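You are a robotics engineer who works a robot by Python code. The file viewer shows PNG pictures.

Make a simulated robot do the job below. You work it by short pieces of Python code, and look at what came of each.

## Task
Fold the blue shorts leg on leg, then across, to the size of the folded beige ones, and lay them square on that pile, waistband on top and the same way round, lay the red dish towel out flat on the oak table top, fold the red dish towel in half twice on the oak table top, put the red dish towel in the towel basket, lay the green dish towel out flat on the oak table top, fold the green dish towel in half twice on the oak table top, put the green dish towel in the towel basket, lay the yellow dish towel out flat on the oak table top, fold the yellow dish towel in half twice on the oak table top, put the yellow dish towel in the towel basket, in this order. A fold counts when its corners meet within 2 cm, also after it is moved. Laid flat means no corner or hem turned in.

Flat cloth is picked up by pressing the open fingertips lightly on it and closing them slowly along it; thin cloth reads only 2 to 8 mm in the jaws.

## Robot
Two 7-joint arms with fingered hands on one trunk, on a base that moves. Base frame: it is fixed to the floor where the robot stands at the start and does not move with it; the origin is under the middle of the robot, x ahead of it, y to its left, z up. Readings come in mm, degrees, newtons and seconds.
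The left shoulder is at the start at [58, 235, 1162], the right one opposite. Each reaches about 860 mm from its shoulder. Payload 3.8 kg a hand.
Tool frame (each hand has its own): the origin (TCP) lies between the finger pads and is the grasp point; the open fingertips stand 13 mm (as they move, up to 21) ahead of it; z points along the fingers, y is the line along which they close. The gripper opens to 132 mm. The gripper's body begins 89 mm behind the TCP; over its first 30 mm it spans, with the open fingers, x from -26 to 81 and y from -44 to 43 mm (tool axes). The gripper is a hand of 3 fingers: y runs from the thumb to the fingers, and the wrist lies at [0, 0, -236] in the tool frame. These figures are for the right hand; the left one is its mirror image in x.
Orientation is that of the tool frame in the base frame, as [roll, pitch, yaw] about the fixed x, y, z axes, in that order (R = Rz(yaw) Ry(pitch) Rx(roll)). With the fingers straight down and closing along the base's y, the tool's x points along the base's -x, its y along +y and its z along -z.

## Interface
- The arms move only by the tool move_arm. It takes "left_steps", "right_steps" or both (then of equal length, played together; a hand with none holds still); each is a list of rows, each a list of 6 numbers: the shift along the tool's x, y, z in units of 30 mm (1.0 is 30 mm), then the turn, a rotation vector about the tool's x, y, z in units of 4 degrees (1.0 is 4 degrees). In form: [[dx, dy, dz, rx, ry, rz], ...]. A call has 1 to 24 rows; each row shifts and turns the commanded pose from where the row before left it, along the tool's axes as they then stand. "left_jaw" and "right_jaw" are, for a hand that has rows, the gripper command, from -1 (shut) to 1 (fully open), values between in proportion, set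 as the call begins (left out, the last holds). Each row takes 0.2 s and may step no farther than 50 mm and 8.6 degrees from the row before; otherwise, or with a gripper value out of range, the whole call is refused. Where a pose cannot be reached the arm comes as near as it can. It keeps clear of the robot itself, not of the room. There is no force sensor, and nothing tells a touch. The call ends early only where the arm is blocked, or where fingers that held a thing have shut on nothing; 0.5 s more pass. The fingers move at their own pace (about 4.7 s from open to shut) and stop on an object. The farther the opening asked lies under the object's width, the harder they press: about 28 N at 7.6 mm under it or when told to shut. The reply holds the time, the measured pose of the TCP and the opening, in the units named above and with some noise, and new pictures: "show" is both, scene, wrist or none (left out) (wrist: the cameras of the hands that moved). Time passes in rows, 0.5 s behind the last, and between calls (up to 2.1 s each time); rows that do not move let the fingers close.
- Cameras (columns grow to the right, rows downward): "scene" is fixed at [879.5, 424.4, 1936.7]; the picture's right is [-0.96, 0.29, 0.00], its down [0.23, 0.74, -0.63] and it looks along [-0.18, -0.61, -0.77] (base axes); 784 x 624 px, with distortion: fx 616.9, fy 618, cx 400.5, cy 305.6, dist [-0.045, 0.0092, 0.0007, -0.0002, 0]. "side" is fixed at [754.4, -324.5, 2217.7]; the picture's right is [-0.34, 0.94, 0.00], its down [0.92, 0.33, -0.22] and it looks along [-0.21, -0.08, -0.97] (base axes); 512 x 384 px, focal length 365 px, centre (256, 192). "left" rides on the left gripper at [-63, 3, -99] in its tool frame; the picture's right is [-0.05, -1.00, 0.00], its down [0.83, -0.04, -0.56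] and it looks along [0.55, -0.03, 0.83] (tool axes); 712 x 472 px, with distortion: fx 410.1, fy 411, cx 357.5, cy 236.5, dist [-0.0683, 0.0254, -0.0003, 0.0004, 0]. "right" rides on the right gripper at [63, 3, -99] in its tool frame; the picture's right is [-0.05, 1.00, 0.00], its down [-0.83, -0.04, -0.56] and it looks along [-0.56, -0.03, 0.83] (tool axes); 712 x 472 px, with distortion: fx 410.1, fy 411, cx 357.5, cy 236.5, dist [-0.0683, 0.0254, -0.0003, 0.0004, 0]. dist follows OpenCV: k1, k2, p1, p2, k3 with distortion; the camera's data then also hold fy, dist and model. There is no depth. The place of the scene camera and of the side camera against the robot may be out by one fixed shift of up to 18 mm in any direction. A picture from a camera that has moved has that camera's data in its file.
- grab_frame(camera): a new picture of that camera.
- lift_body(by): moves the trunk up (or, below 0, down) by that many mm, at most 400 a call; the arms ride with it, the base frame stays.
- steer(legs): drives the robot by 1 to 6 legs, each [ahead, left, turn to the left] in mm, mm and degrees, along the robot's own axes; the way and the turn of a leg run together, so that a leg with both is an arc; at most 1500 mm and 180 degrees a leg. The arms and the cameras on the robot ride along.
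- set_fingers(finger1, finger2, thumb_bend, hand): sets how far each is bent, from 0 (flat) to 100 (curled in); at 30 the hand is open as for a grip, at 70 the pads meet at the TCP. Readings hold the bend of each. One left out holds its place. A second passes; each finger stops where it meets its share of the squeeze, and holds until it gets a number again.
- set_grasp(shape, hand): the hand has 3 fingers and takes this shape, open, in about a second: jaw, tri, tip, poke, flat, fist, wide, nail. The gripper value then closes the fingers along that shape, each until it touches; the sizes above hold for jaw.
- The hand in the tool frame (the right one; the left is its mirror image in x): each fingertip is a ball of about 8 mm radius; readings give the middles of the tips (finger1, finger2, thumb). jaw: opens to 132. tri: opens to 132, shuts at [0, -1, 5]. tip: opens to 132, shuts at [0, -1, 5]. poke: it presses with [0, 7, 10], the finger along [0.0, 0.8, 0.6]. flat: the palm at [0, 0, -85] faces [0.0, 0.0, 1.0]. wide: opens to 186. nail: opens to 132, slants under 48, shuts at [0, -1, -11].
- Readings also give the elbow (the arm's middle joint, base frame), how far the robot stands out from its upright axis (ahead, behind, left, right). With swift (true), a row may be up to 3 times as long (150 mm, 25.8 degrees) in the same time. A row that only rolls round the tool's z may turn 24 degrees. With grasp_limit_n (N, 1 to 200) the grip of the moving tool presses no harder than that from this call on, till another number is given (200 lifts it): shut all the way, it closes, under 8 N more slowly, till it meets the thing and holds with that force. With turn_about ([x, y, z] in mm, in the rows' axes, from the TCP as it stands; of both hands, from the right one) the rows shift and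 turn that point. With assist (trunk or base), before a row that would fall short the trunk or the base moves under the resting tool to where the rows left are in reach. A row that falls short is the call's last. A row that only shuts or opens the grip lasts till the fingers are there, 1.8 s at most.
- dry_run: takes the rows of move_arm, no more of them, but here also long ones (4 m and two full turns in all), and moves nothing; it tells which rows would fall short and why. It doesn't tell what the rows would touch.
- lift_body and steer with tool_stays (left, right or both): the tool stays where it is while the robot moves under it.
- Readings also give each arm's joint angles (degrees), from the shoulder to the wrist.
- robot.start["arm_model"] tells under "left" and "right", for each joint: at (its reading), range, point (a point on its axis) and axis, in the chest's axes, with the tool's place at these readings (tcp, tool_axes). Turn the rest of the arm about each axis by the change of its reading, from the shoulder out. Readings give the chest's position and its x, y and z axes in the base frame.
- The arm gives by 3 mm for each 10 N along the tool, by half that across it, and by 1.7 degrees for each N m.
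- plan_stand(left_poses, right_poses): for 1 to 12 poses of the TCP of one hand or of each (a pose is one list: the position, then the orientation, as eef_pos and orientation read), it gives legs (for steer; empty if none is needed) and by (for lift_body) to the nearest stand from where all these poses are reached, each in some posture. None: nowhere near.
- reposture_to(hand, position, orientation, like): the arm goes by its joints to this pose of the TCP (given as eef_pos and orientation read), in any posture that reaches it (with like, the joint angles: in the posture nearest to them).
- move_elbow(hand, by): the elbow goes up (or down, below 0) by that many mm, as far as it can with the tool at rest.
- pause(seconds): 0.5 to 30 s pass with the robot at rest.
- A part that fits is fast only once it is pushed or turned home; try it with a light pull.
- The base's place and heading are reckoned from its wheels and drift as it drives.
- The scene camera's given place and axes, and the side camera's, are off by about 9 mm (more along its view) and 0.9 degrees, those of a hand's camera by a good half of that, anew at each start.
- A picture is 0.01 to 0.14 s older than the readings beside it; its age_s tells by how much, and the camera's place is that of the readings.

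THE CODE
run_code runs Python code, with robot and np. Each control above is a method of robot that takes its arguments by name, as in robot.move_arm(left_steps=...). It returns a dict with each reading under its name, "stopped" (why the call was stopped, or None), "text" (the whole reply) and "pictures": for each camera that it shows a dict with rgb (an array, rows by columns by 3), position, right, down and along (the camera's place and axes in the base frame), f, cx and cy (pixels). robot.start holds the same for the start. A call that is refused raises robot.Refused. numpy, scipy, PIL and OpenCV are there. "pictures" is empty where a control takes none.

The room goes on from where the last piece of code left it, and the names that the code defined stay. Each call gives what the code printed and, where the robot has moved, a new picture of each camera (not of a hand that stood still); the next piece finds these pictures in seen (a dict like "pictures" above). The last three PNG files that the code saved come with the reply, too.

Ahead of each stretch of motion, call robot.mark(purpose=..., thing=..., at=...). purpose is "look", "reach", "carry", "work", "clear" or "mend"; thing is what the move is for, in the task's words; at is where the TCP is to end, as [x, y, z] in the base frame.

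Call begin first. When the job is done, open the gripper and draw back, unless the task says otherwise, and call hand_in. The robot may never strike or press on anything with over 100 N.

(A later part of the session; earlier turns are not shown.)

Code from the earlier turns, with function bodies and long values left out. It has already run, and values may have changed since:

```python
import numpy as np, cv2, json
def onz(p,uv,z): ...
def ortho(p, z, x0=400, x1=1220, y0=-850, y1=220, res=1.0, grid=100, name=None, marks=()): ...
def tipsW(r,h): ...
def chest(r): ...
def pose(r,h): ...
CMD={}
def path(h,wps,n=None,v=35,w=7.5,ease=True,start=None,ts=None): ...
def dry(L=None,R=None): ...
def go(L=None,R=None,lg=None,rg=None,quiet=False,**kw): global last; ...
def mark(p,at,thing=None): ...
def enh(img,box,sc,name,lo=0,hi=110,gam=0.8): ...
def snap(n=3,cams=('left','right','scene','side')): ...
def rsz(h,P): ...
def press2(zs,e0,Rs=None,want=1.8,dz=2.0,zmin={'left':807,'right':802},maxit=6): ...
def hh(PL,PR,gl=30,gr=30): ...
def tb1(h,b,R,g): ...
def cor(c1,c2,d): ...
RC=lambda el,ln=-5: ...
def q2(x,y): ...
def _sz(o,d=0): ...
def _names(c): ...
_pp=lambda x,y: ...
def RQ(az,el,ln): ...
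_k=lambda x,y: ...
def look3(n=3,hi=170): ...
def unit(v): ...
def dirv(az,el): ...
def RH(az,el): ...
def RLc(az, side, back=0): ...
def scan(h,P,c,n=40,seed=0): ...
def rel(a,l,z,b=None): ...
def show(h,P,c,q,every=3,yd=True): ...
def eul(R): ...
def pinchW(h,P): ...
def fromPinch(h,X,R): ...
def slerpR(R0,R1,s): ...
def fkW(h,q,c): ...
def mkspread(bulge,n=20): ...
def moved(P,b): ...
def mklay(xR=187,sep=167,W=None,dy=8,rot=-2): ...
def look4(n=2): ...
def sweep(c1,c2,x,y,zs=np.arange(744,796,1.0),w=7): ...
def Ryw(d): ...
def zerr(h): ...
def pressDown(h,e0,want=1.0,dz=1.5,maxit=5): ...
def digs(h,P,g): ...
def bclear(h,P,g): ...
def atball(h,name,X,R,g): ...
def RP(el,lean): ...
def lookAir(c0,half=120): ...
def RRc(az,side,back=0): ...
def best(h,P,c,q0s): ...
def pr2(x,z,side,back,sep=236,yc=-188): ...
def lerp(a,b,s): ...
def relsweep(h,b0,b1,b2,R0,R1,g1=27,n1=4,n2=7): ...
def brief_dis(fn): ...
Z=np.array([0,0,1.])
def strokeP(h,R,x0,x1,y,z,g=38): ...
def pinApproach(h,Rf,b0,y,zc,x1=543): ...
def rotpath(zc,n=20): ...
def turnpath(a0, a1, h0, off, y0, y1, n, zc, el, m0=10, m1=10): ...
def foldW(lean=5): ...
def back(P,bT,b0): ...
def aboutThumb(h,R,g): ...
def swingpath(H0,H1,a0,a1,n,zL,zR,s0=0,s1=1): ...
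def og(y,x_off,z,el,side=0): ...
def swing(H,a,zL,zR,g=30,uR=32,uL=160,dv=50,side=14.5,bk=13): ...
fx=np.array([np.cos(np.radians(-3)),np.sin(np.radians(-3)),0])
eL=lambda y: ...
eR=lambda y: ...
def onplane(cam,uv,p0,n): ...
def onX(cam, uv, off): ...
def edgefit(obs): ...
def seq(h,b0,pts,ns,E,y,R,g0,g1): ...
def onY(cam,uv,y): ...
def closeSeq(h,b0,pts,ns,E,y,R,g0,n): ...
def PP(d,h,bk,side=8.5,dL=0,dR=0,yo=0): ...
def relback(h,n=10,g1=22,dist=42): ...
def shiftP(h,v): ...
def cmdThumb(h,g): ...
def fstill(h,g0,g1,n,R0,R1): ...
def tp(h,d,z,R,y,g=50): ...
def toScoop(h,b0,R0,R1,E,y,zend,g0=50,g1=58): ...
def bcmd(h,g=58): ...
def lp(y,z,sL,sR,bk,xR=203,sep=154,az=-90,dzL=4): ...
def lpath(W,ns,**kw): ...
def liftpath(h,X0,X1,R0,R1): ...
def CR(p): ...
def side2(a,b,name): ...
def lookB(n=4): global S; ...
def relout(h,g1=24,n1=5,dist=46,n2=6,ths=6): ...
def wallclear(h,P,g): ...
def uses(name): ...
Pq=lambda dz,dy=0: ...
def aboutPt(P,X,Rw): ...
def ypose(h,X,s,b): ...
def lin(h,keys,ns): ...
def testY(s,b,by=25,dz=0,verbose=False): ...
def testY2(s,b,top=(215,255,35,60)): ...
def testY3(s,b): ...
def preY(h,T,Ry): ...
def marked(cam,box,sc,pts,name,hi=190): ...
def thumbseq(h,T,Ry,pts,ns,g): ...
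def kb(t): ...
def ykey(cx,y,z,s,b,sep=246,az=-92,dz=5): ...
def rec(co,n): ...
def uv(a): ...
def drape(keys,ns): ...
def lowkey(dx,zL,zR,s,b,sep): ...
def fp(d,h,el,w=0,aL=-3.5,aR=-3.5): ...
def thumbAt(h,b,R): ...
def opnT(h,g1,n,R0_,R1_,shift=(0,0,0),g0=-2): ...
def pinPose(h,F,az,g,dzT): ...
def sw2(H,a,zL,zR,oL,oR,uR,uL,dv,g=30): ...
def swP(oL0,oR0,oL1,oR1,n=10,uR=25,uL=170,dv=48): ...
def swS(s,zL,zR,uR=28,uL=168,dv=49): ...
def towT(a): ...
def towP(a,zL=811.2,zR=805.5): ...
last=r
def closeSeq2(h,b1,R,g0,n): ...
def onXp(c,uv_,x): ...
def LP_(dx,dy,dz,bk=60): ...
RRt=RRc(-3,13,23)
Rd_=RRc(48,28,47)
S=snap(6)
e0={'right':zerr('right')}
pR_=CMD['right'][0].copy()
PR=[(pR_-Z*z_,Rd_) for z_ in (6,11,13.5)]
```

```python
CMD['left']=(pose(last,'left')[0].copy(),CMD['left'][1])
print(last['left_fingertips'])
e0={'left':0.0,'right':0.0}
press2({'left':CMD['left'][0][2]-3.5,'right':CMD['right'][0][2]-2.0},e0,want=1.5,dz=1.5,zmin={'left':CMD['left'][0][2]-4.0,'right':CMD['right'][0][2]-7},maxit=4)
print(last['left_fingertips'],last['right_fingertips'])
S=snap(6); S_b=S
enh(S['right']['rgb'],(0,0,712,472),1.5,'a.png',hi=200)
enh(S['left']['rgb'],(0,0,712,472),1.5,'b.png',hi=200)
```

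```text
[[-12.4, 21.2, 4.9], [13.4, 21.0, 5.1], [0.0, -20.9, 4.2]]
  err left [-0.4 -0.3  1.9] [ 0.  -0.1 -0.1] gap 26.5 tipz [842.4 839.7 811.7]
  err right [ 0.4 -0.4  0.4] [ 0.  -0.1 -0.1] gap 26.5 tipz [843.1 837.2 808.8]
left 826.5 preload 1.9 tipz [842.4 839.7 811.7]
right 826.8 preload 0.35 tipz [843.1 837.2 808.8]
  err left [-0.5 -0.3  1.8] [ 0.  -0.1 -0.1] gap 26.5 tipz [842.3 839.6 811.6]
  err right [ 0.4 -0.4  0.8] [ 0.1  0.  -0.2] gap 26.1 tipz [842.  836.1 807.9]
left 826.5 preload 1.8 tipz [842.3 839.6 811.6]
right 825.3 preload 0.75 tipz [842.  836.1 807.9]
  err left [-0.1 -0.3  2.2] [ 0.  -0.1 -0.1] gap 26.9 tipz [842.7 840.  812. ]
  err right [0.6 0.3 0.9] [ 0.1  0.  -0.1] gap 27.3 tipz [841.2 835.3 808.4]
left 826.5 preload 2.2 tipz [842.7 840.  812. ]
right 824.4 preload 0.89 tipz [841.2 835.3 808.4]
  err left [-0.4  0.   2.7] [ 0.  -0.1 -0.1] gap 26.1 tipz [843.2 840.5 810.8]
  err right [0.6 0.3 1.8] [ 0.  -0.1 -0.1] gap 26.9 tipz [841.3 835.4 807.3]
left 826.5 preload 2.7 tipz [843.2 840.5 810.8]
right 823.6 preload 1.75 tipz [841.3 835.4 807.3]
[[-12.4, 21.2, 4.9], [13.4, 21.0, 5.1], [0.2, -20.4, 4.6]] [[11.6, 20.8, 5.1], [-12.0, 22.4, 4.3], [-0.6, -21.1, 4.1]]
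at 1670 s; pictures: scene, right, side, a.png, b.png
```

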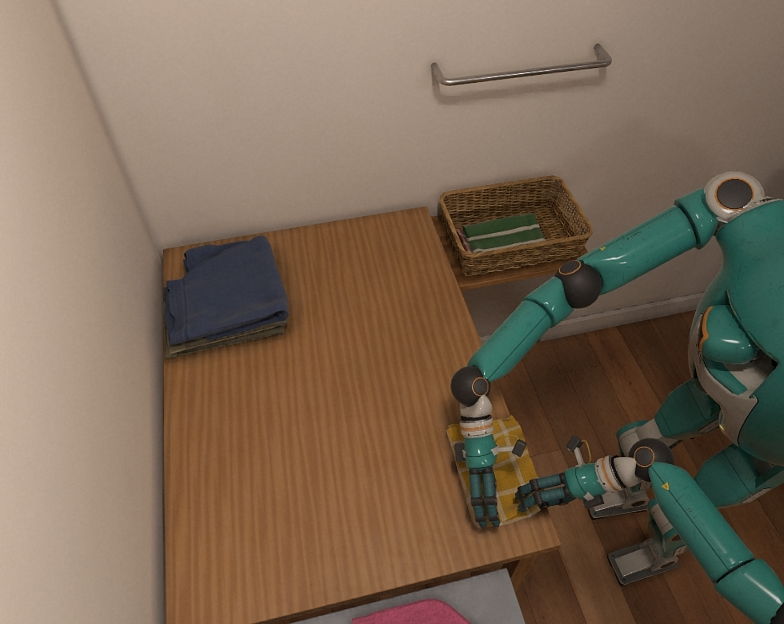

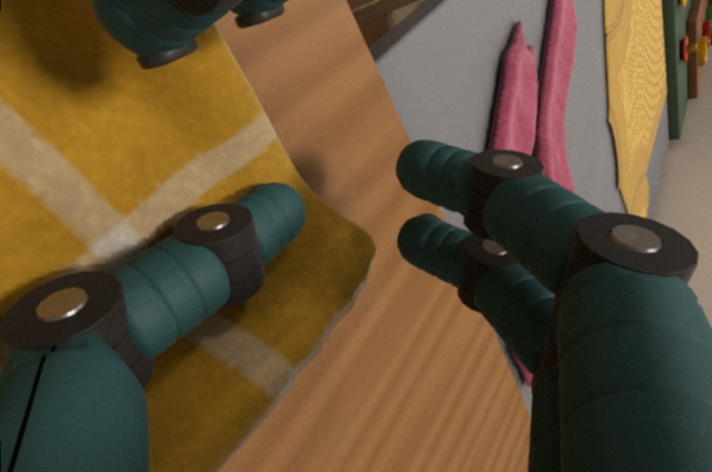

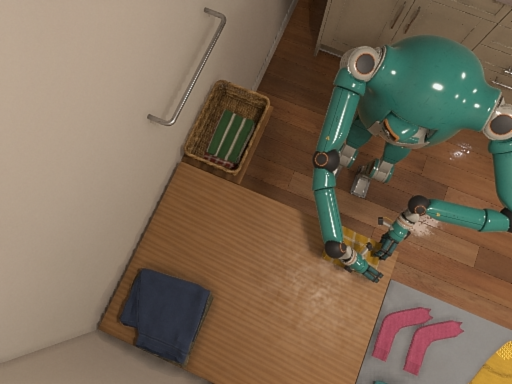

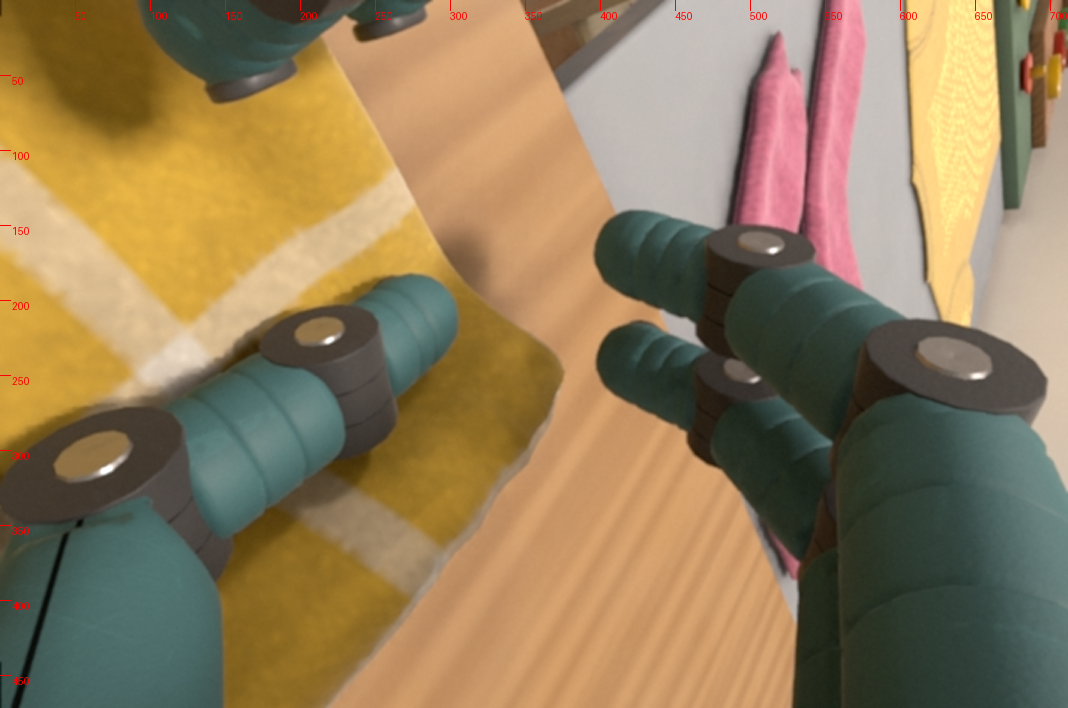

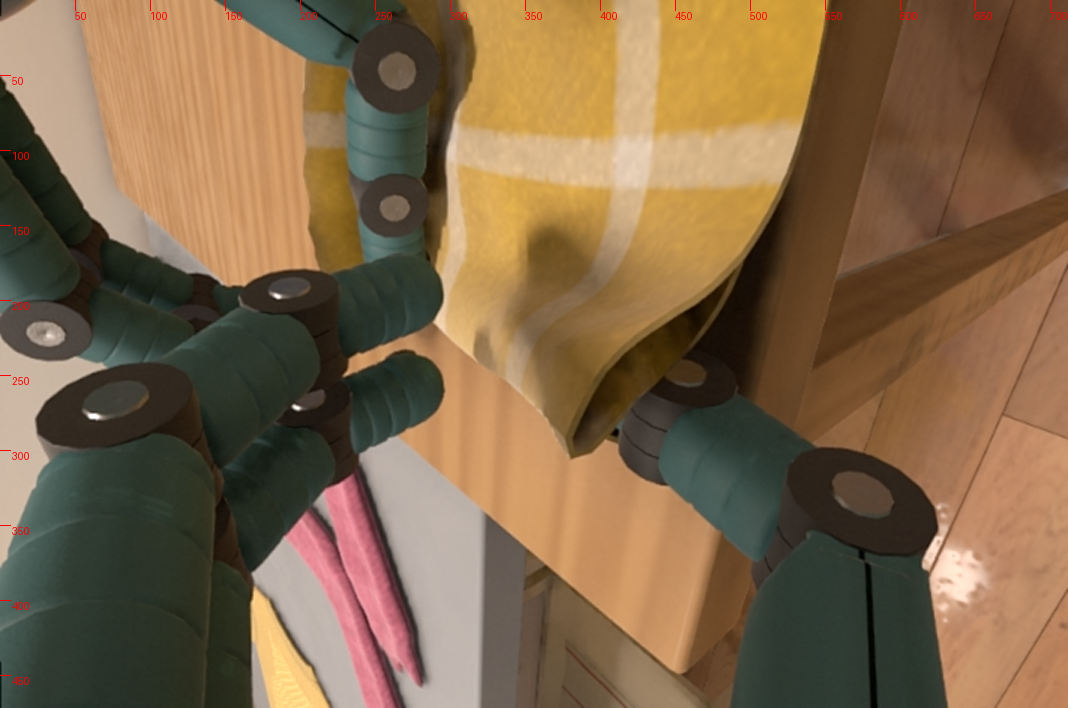

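```python
pR_=CMD['right'][0].copy(); pL_=CMD['left'][0].copy()
PR=[(pR_+fx*d_+Z*0.3,Rd_) for d_ in (2.5,6,9.5,12.5)]
PL=[(pL_-Z*0.8,CMD['left'][1])]*4
mark('work',PR[-1][0])
go(PL,PR,quiet=True)
print(tipsW(last,'left')[2],tipsW(last,'right')[2])
S=snap(6)
enh(S['right']['rgb'],(0,0,712,472),1.5,'a.png',hi=200)
enh(S['left']['rgb'],(0,0,712,472),1.5,'b.png',hi=200)
ortho(S['scene'],808,x0=440,x1=680,y0=-150,y1=120,res=0.25,grid=20,name='c.png')
```

```text
err left [-0.7  0.   3.1] [ 0.  -0.2 -0. ] gap 26.1 tipz [842.9 840.1 811.7]
  err right [-1.2  0.7  2.3] [ 0.2  0.1 -0.1] gap 26.1 tipz [842.1 836.2 807.7]
[521.1  72.7 811.7] [611.7  65.4 807.7]
at 1671 s; pictures: scene, right, side, a.png, b.png, c.png
```

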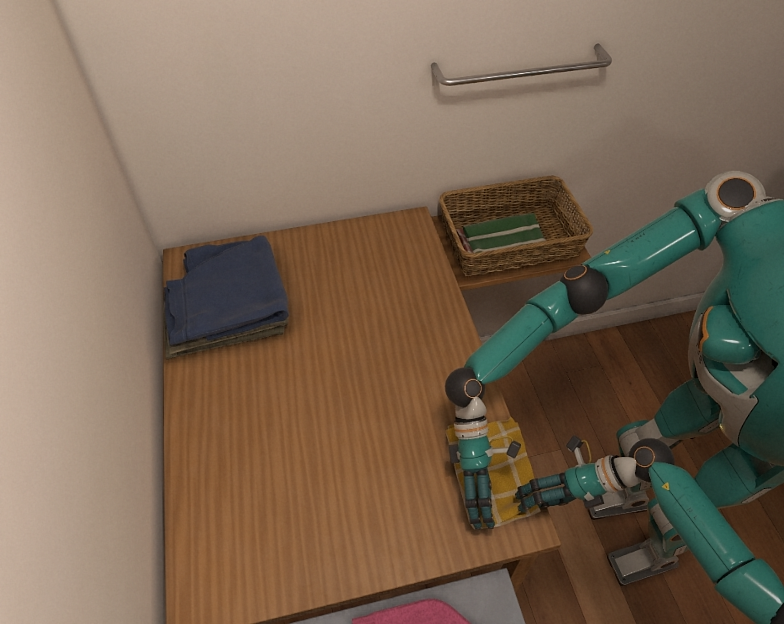

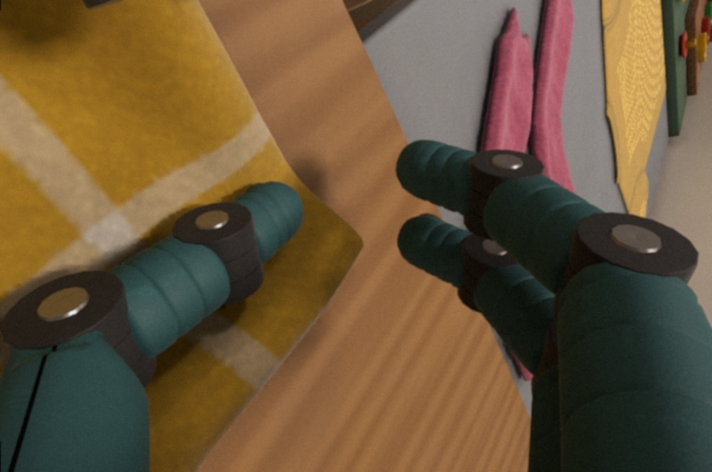

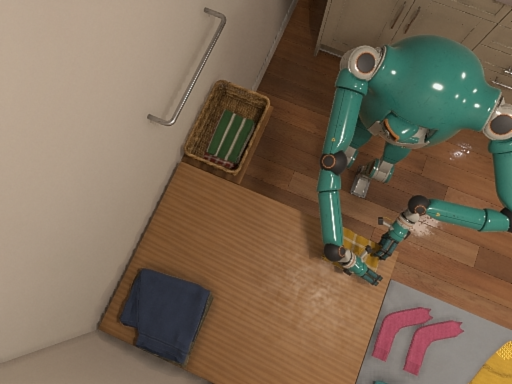

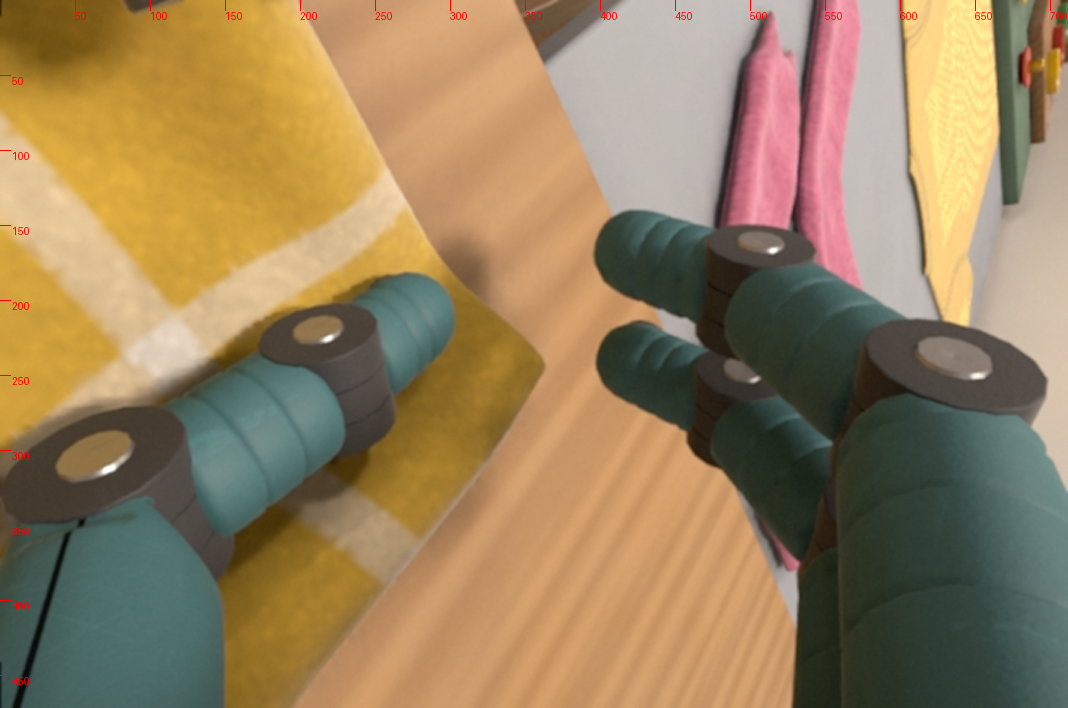

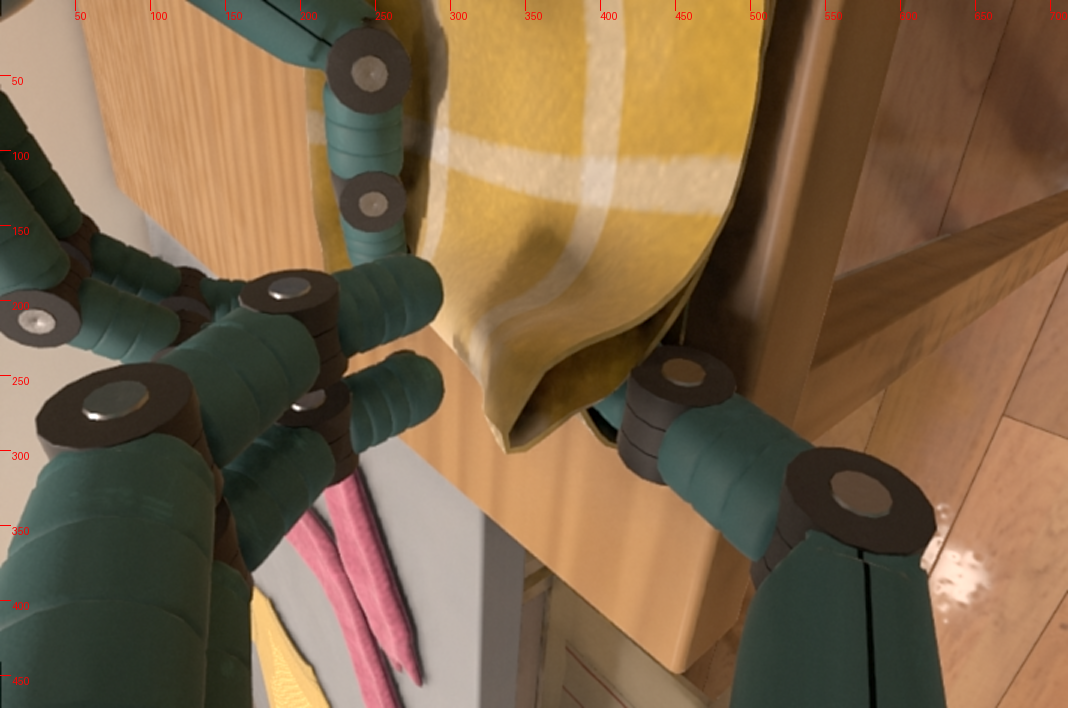

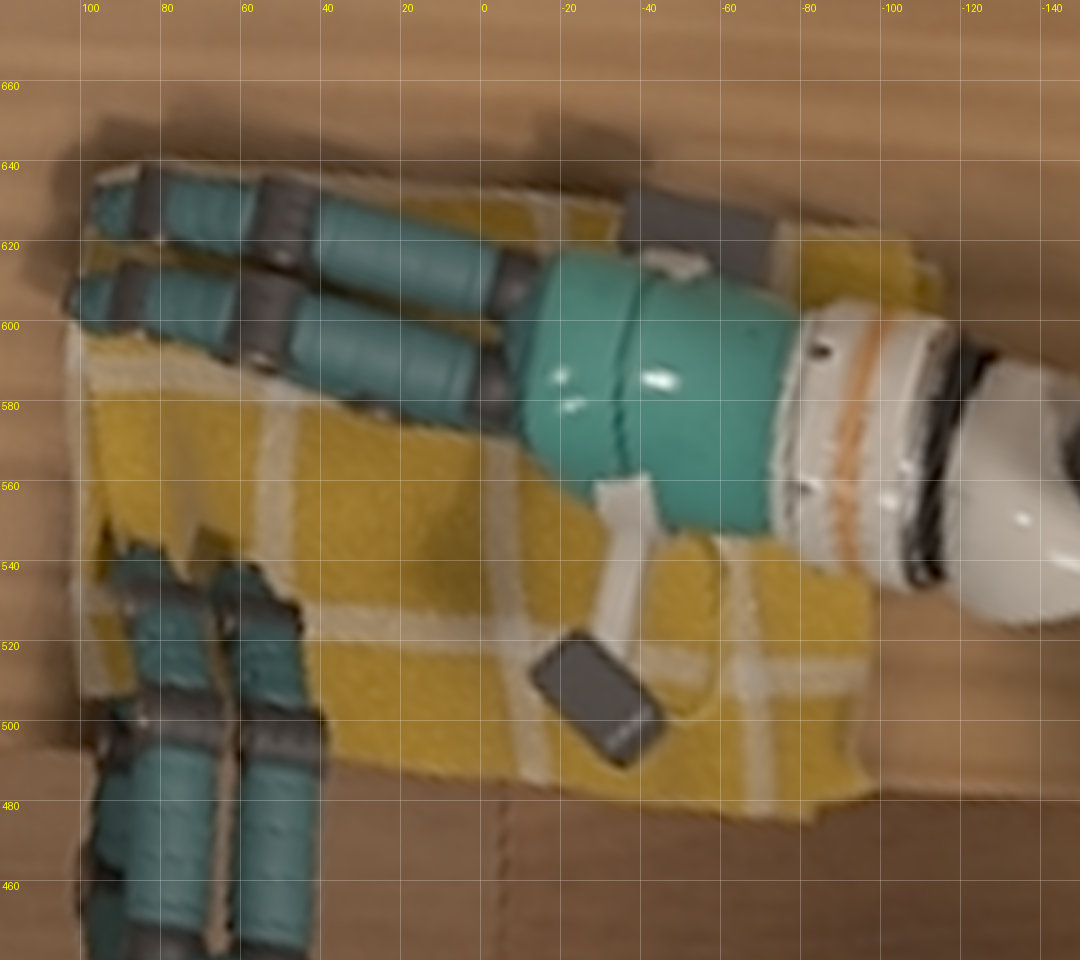

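```python
S=snap(12)
enh(S['left']['rgb'],(320,60,560,320),4,'b.png',hi=110)
for uv_ in [(457,215),(458,200)]: print('lower',onz(S['left'],uv_,802),onz(S['left'],uv_,804))
for uv_ in [(511,20),(504,90),(490,135),(475,165)]: print('upper',onz(S['left'],uv_,807),onz(S['left'],uv_,811))
```

```text
lower [509.4  63.2 802. ] [508.1  62.4 804. ]
lower [509.7  58.7 802. ] [508.3  58.  804. ]
upper [497.7  13.2 807. ] [495.4  13.6 811. ]
upper [497.1  27.9 807. ] [494.9  27.7 811. ]
upper [499.3  38.5 807. ] [496.9  37.8 811. ]
upper [502.4  46.5 807. ] [499.9  45.5 811. ]
at 1671 s; pictures: b.png
```

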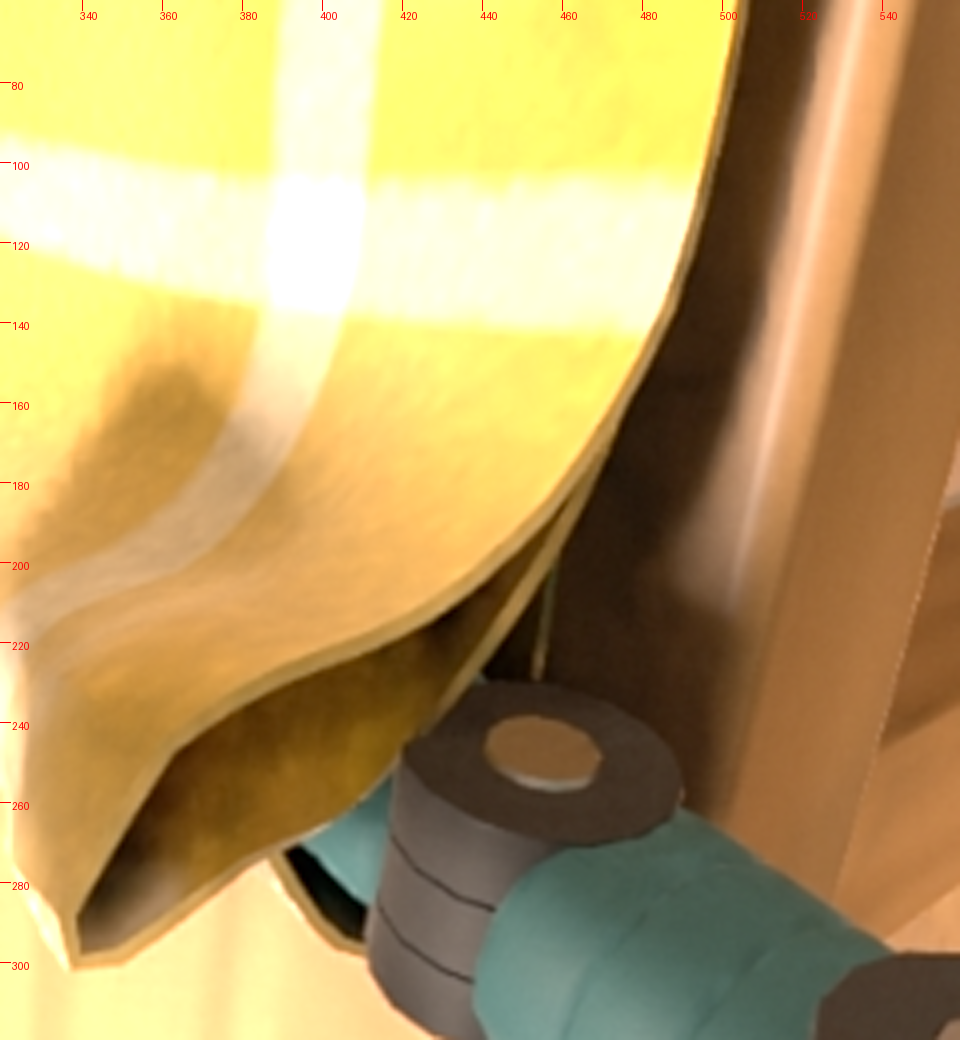

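```python
RLp=CMD['left'][1]
PL=[tb1('left',b_,RLp,26) for b_ in ([521,72,812],[520,72,815.5],[515,72,816],[506,72.5,815.5],[496,73,814],[486,73.5,812.5],[478,74,814],[474,74,820])]
PR=[CMD['right']]*8
mark('clear',PL[-1][0])
go(PL,PR,quiet=True)
S=snap(8)
enh(S['left']['rgb'],(200,20,520,320),3.3,'b.png',hi=170)
ortho(S['scene'],808,x0=440,x1=680,y0=-150,y1=120,res=0.25,grid=20,name='c.png')
```

```text
err left [-0.4  0.2 -5.1] [ 0.1  0.1 -0.1] gap 27.7 tipz [848.  845.2 814.6]
  err right [0.6 0.5 2.4] [ 0.2 -0.  -0.1] gap 26.9 tipz [842.2 836.3 807.8]
at 1674 s; pictures: scene, left, side, b.png, c.png
```

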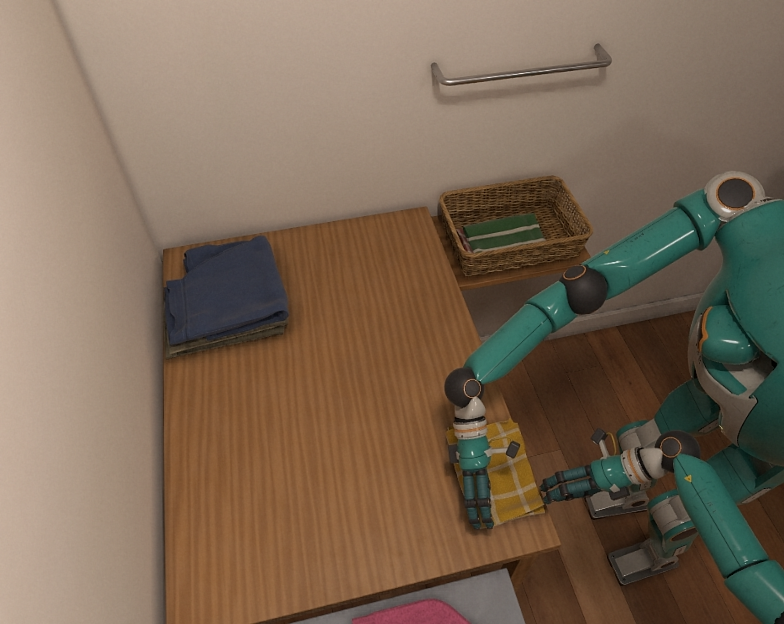

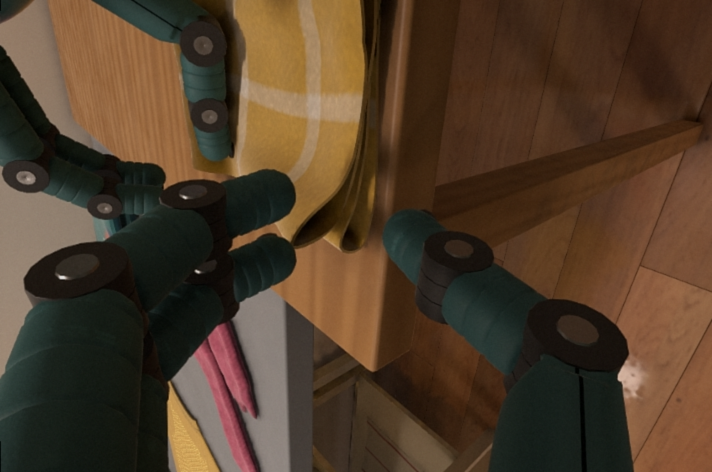

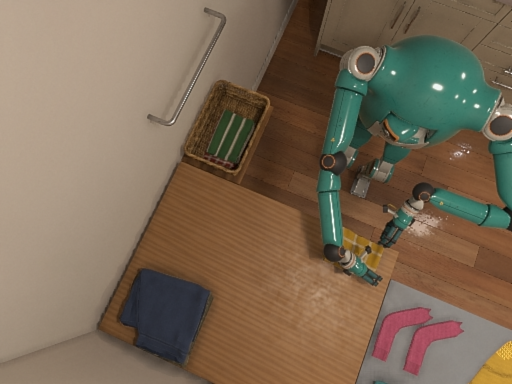

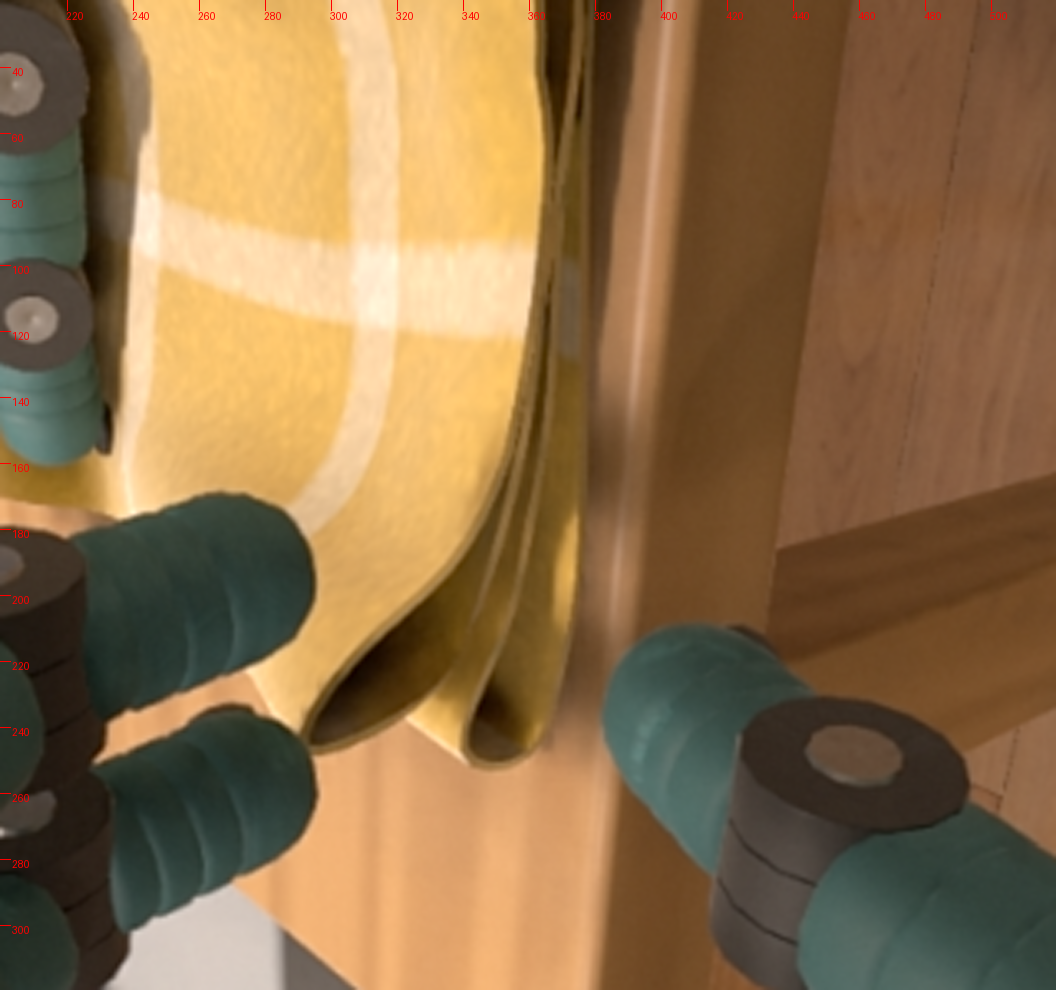

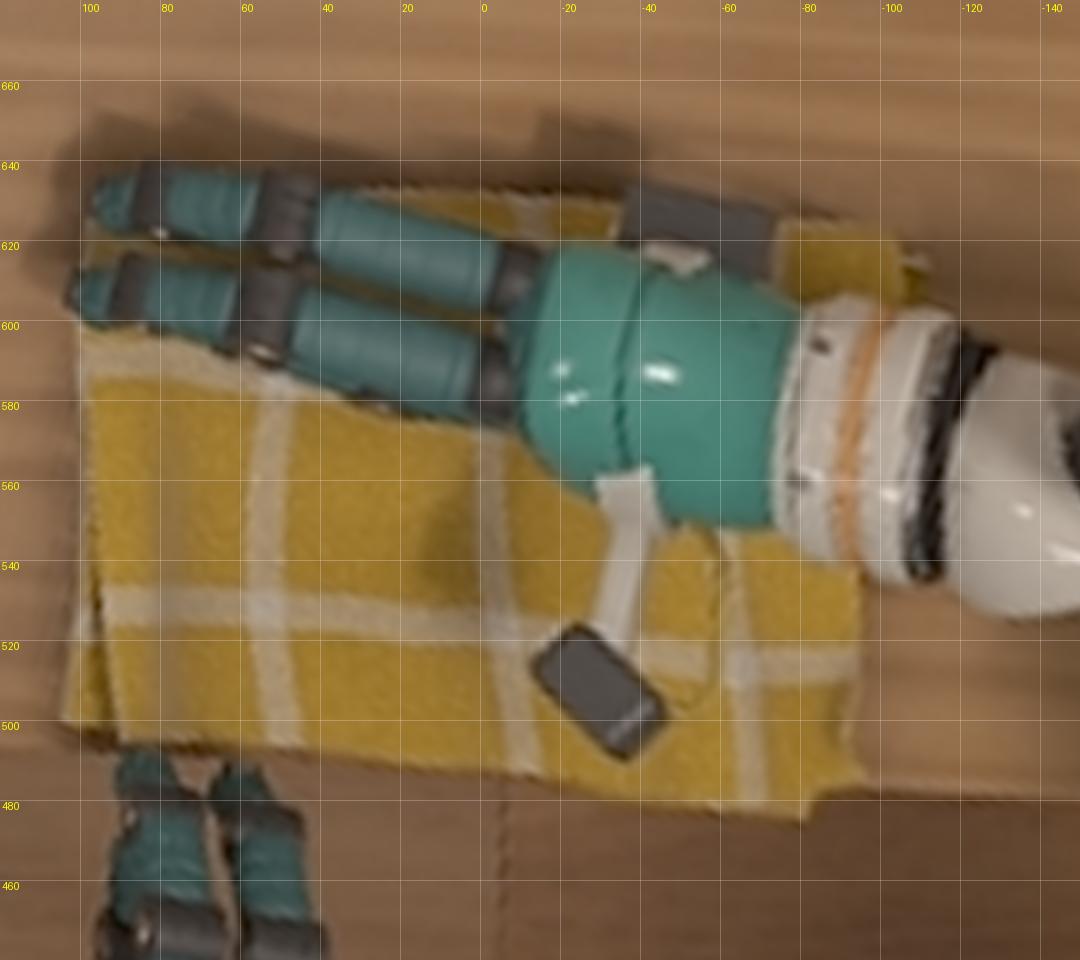

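```python
CMD['left']=(pose(last,'left')[0].copy(),CMD['left'][1])
RLt=RLc(-3,13,20); RRt=RRc(-3,13,20)
PR=path('right',[tb1('right',[612,65,826],Rd_,26),tb1('right',[606,40,852],slerpR(RRt,Rd_,0.9),26),tb1('right',[560,-55,866],slerpR(RRt,Rd_,0.35),26),tb1('right',[478,-84,850],RRt,26)],n=18)
PL=path('left',[tb1('left',[472,76,835],RLc(-3,10,43),26),tb1('left',[485,80,856],RLc(-3,12,32),26),tb1('left',[497,84,856],RLt,26)],n=11)
PL=[CMD['left']]*7+PL
print(rsz('right',PR),hh(PL,PR,26,26))
if dry(PL,PR):
    mark('work',PR[-1][0])
    go(PL,PR,quiet=True)
    S=snap(8); S_h=S
    ortho(S['right'],803,x0=450,x1=570,y0=-140,y1=-20,res=0.12,grid=10,name='a.png')
    ortho(S['left'],810,x0=460,x1=580,y0=10,y1=130,res=0.12,grid=10,name='b.png')
    ortho(S['scene'],808,x0=440,x1=680,y0=-150,y1=120,res=0.25,grid=20,name='c.png')
```

```text
([10, 18, 22, 15, 14, 13, 13, 13, 13, 12, 11, 11, 12, 14, 17, 18, 19, 10], [0.0, 1.6, 3.6, 4.0, 4.2, 4.2, 4.2, 4.2, 4.2, 4.2, 4.2, 4.2, 4.2, 4.2, 4.2, 4.2, 4.2, 2.1]) [50, 57, 69, 75, 80, 84, 88, 93, 92, 93, 91, 81, 71, 62, 53, 48, 47, 48]
every row is in reach
  err left [-0.4 -0.3  0.4] [0.1 0.1 0.2] gap 27.7 tipz [873.2 867.6 856.4]
  err right [ 1.9 -0.9 -0.3] [ 0.1 -0.3 -0.1] gap 26.9 tipz [866.2 862.5 850. ]
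at 1678 s; pictures: scene, right, left, side, a.png, b.png, c.png
```

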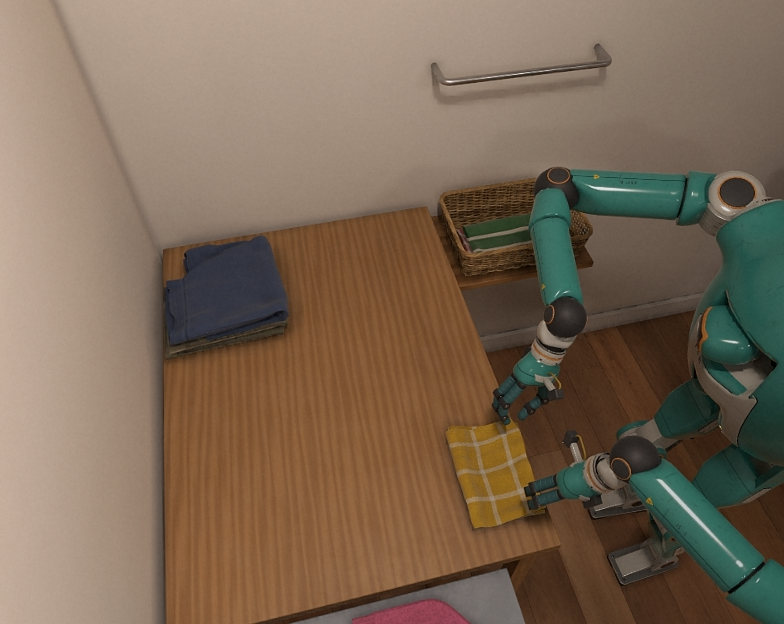

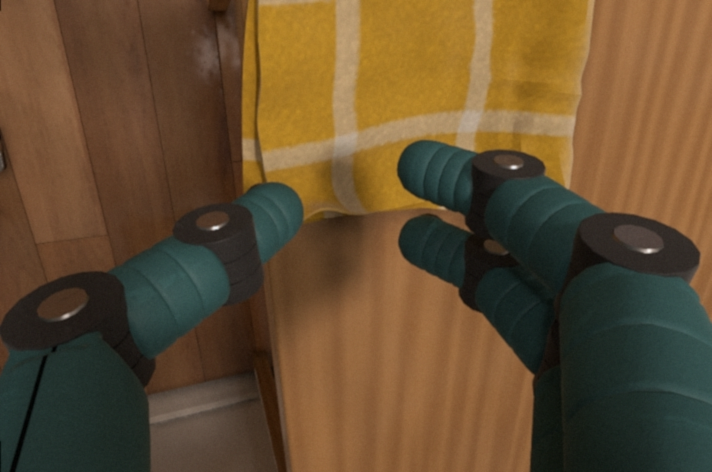

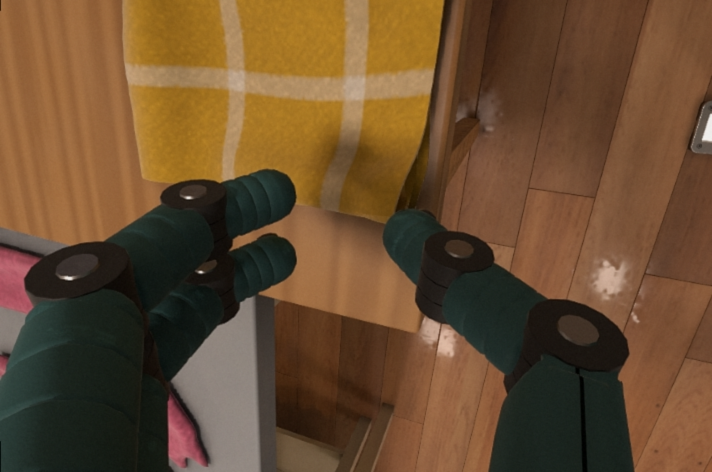

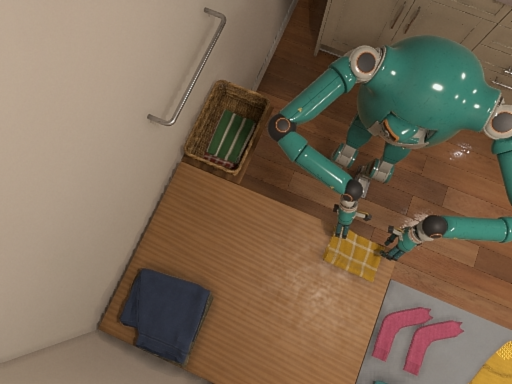

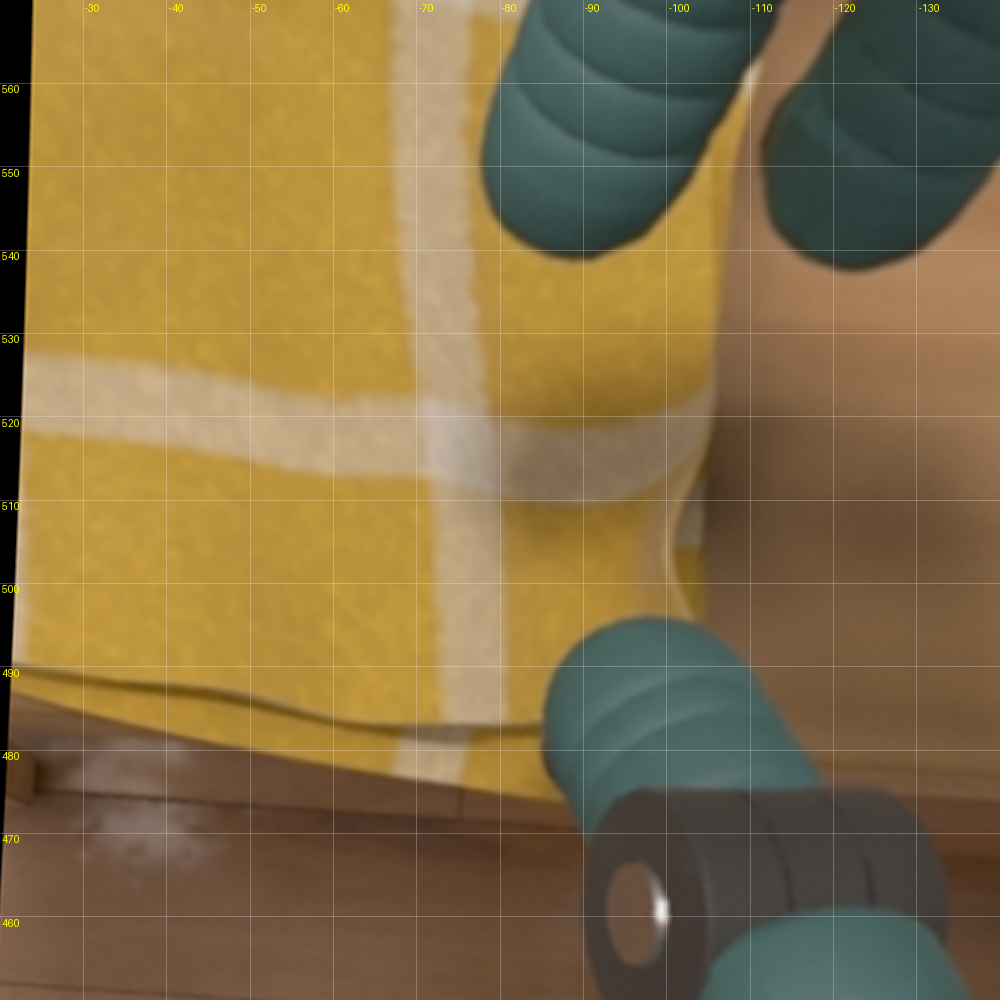

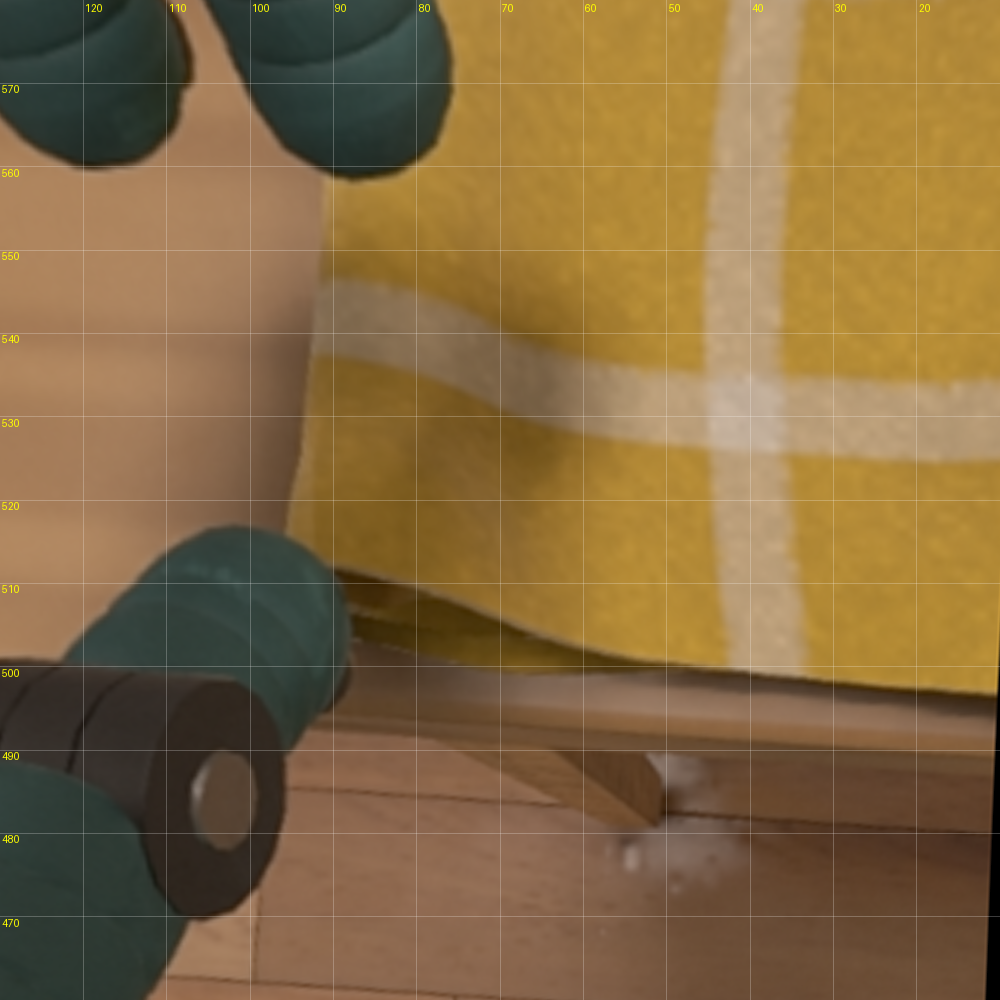

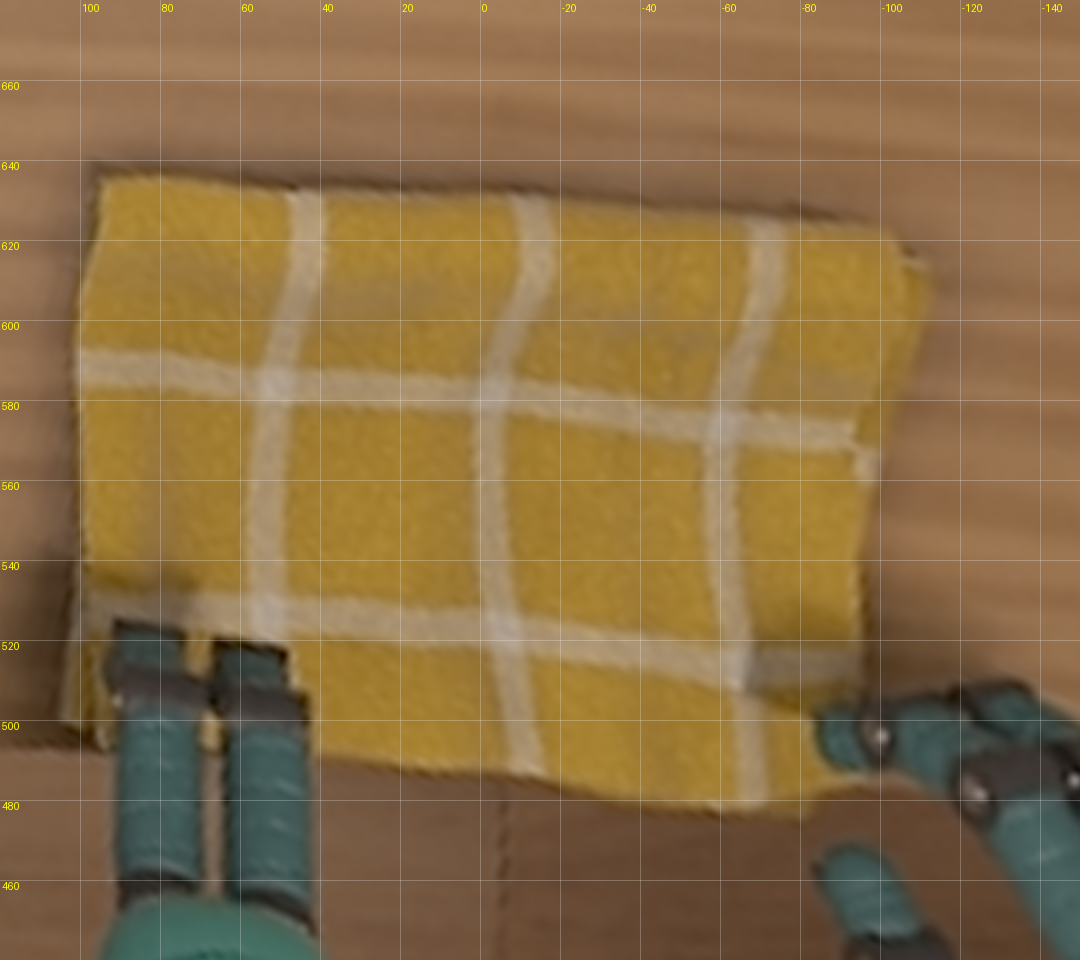

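```python
CMD['right']=(pose(last,'right')[0].copy(),CMD['right'][1])
PL=path('left',[tb1('left',[511,81,843],RLt,27),tb1('left',[513,81,820],RLt,27)],n=6)
PR=path('right',[tb1('right',[489,-89,835],RRt,27),tb1('right',[491,-90,813],RRt,27)],n=6)
mark('work',PR[-1][0])
go(PL,PR,quiet=True)
e0={h_:zerr(h_) for h_ in('left','right')}; print(e0)
zs={'left':CMD['left'][0][2]-6,'right':CMD['right'][0][2]-6}
press2(zs,e0,want=2.0,dz=1.8,zmin={'left':zs['left']-5,'right':zs['right']-5},maxit=3)
print(tipsW(last,'left'),tipsW(last,'right'))
S=snap(6)
enh(S['right']['rgb'],(100,60,560,380),2.3,'a.png',hi=190)
enh(S['left']['rgb'],(150,60,610,380),2.3,'b.png',hi=170)
```

```text
err left [-0.3 -0.6  0.2] [0.1 0.1 0.3] gap 27.7 tipz [837.2 831.6 820.4]
  err right [-0.6  0.9 -0.1] [ 0.1 -0.2  0. ] gap 26.9 tipz [829.6 825.8 813.4]
{'left': np.float64(0.23216242045089075), 'right': np.float64(-0.06783757954906378)}
  err left [-0.3 -0.8  1.4] [ 0.1 -0.   0.2] gap 27.3 tipz [832.5 826.8 815.5]
  err right [-1.2  0.9  1.9] [ 0.2 -0.2  0. ] gap 26.9 tipz [825.6 821.8 809.6]
left 825.7 preload 1.2 tipz [832.5 826.8 815.5]
right 818.7 preload 2.0 tipz [825.6 821.8 809.6]
  err left [-0.7 -0.2  2.3] [0.1 0.1 0.3] gap 25.4 tipz [832.3 826.7 815.6]
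  err right [-1.3  0.9  1.9] [ 0.2 -0.2  0. ] gap 26.5 tipz [825.6 821.8 809.6]
left 824.7 preload 2.1 tipz [832.3 826.7 815.6]
right 818.7 preload 2.0 tipz [825.6 821.8 809.6]
[[551.3  66.6 832.3]
 [554.3  91.6 826.7]
 [512.8  80.8 815.6]] [[ 529.6  -79.7  825.6]
 [ 531.4 -103.   821.8]
 [ 490.1  -89.5  809.6]]
at 1682 s; pictures: scene, right, left, side, a.png, b.png
```

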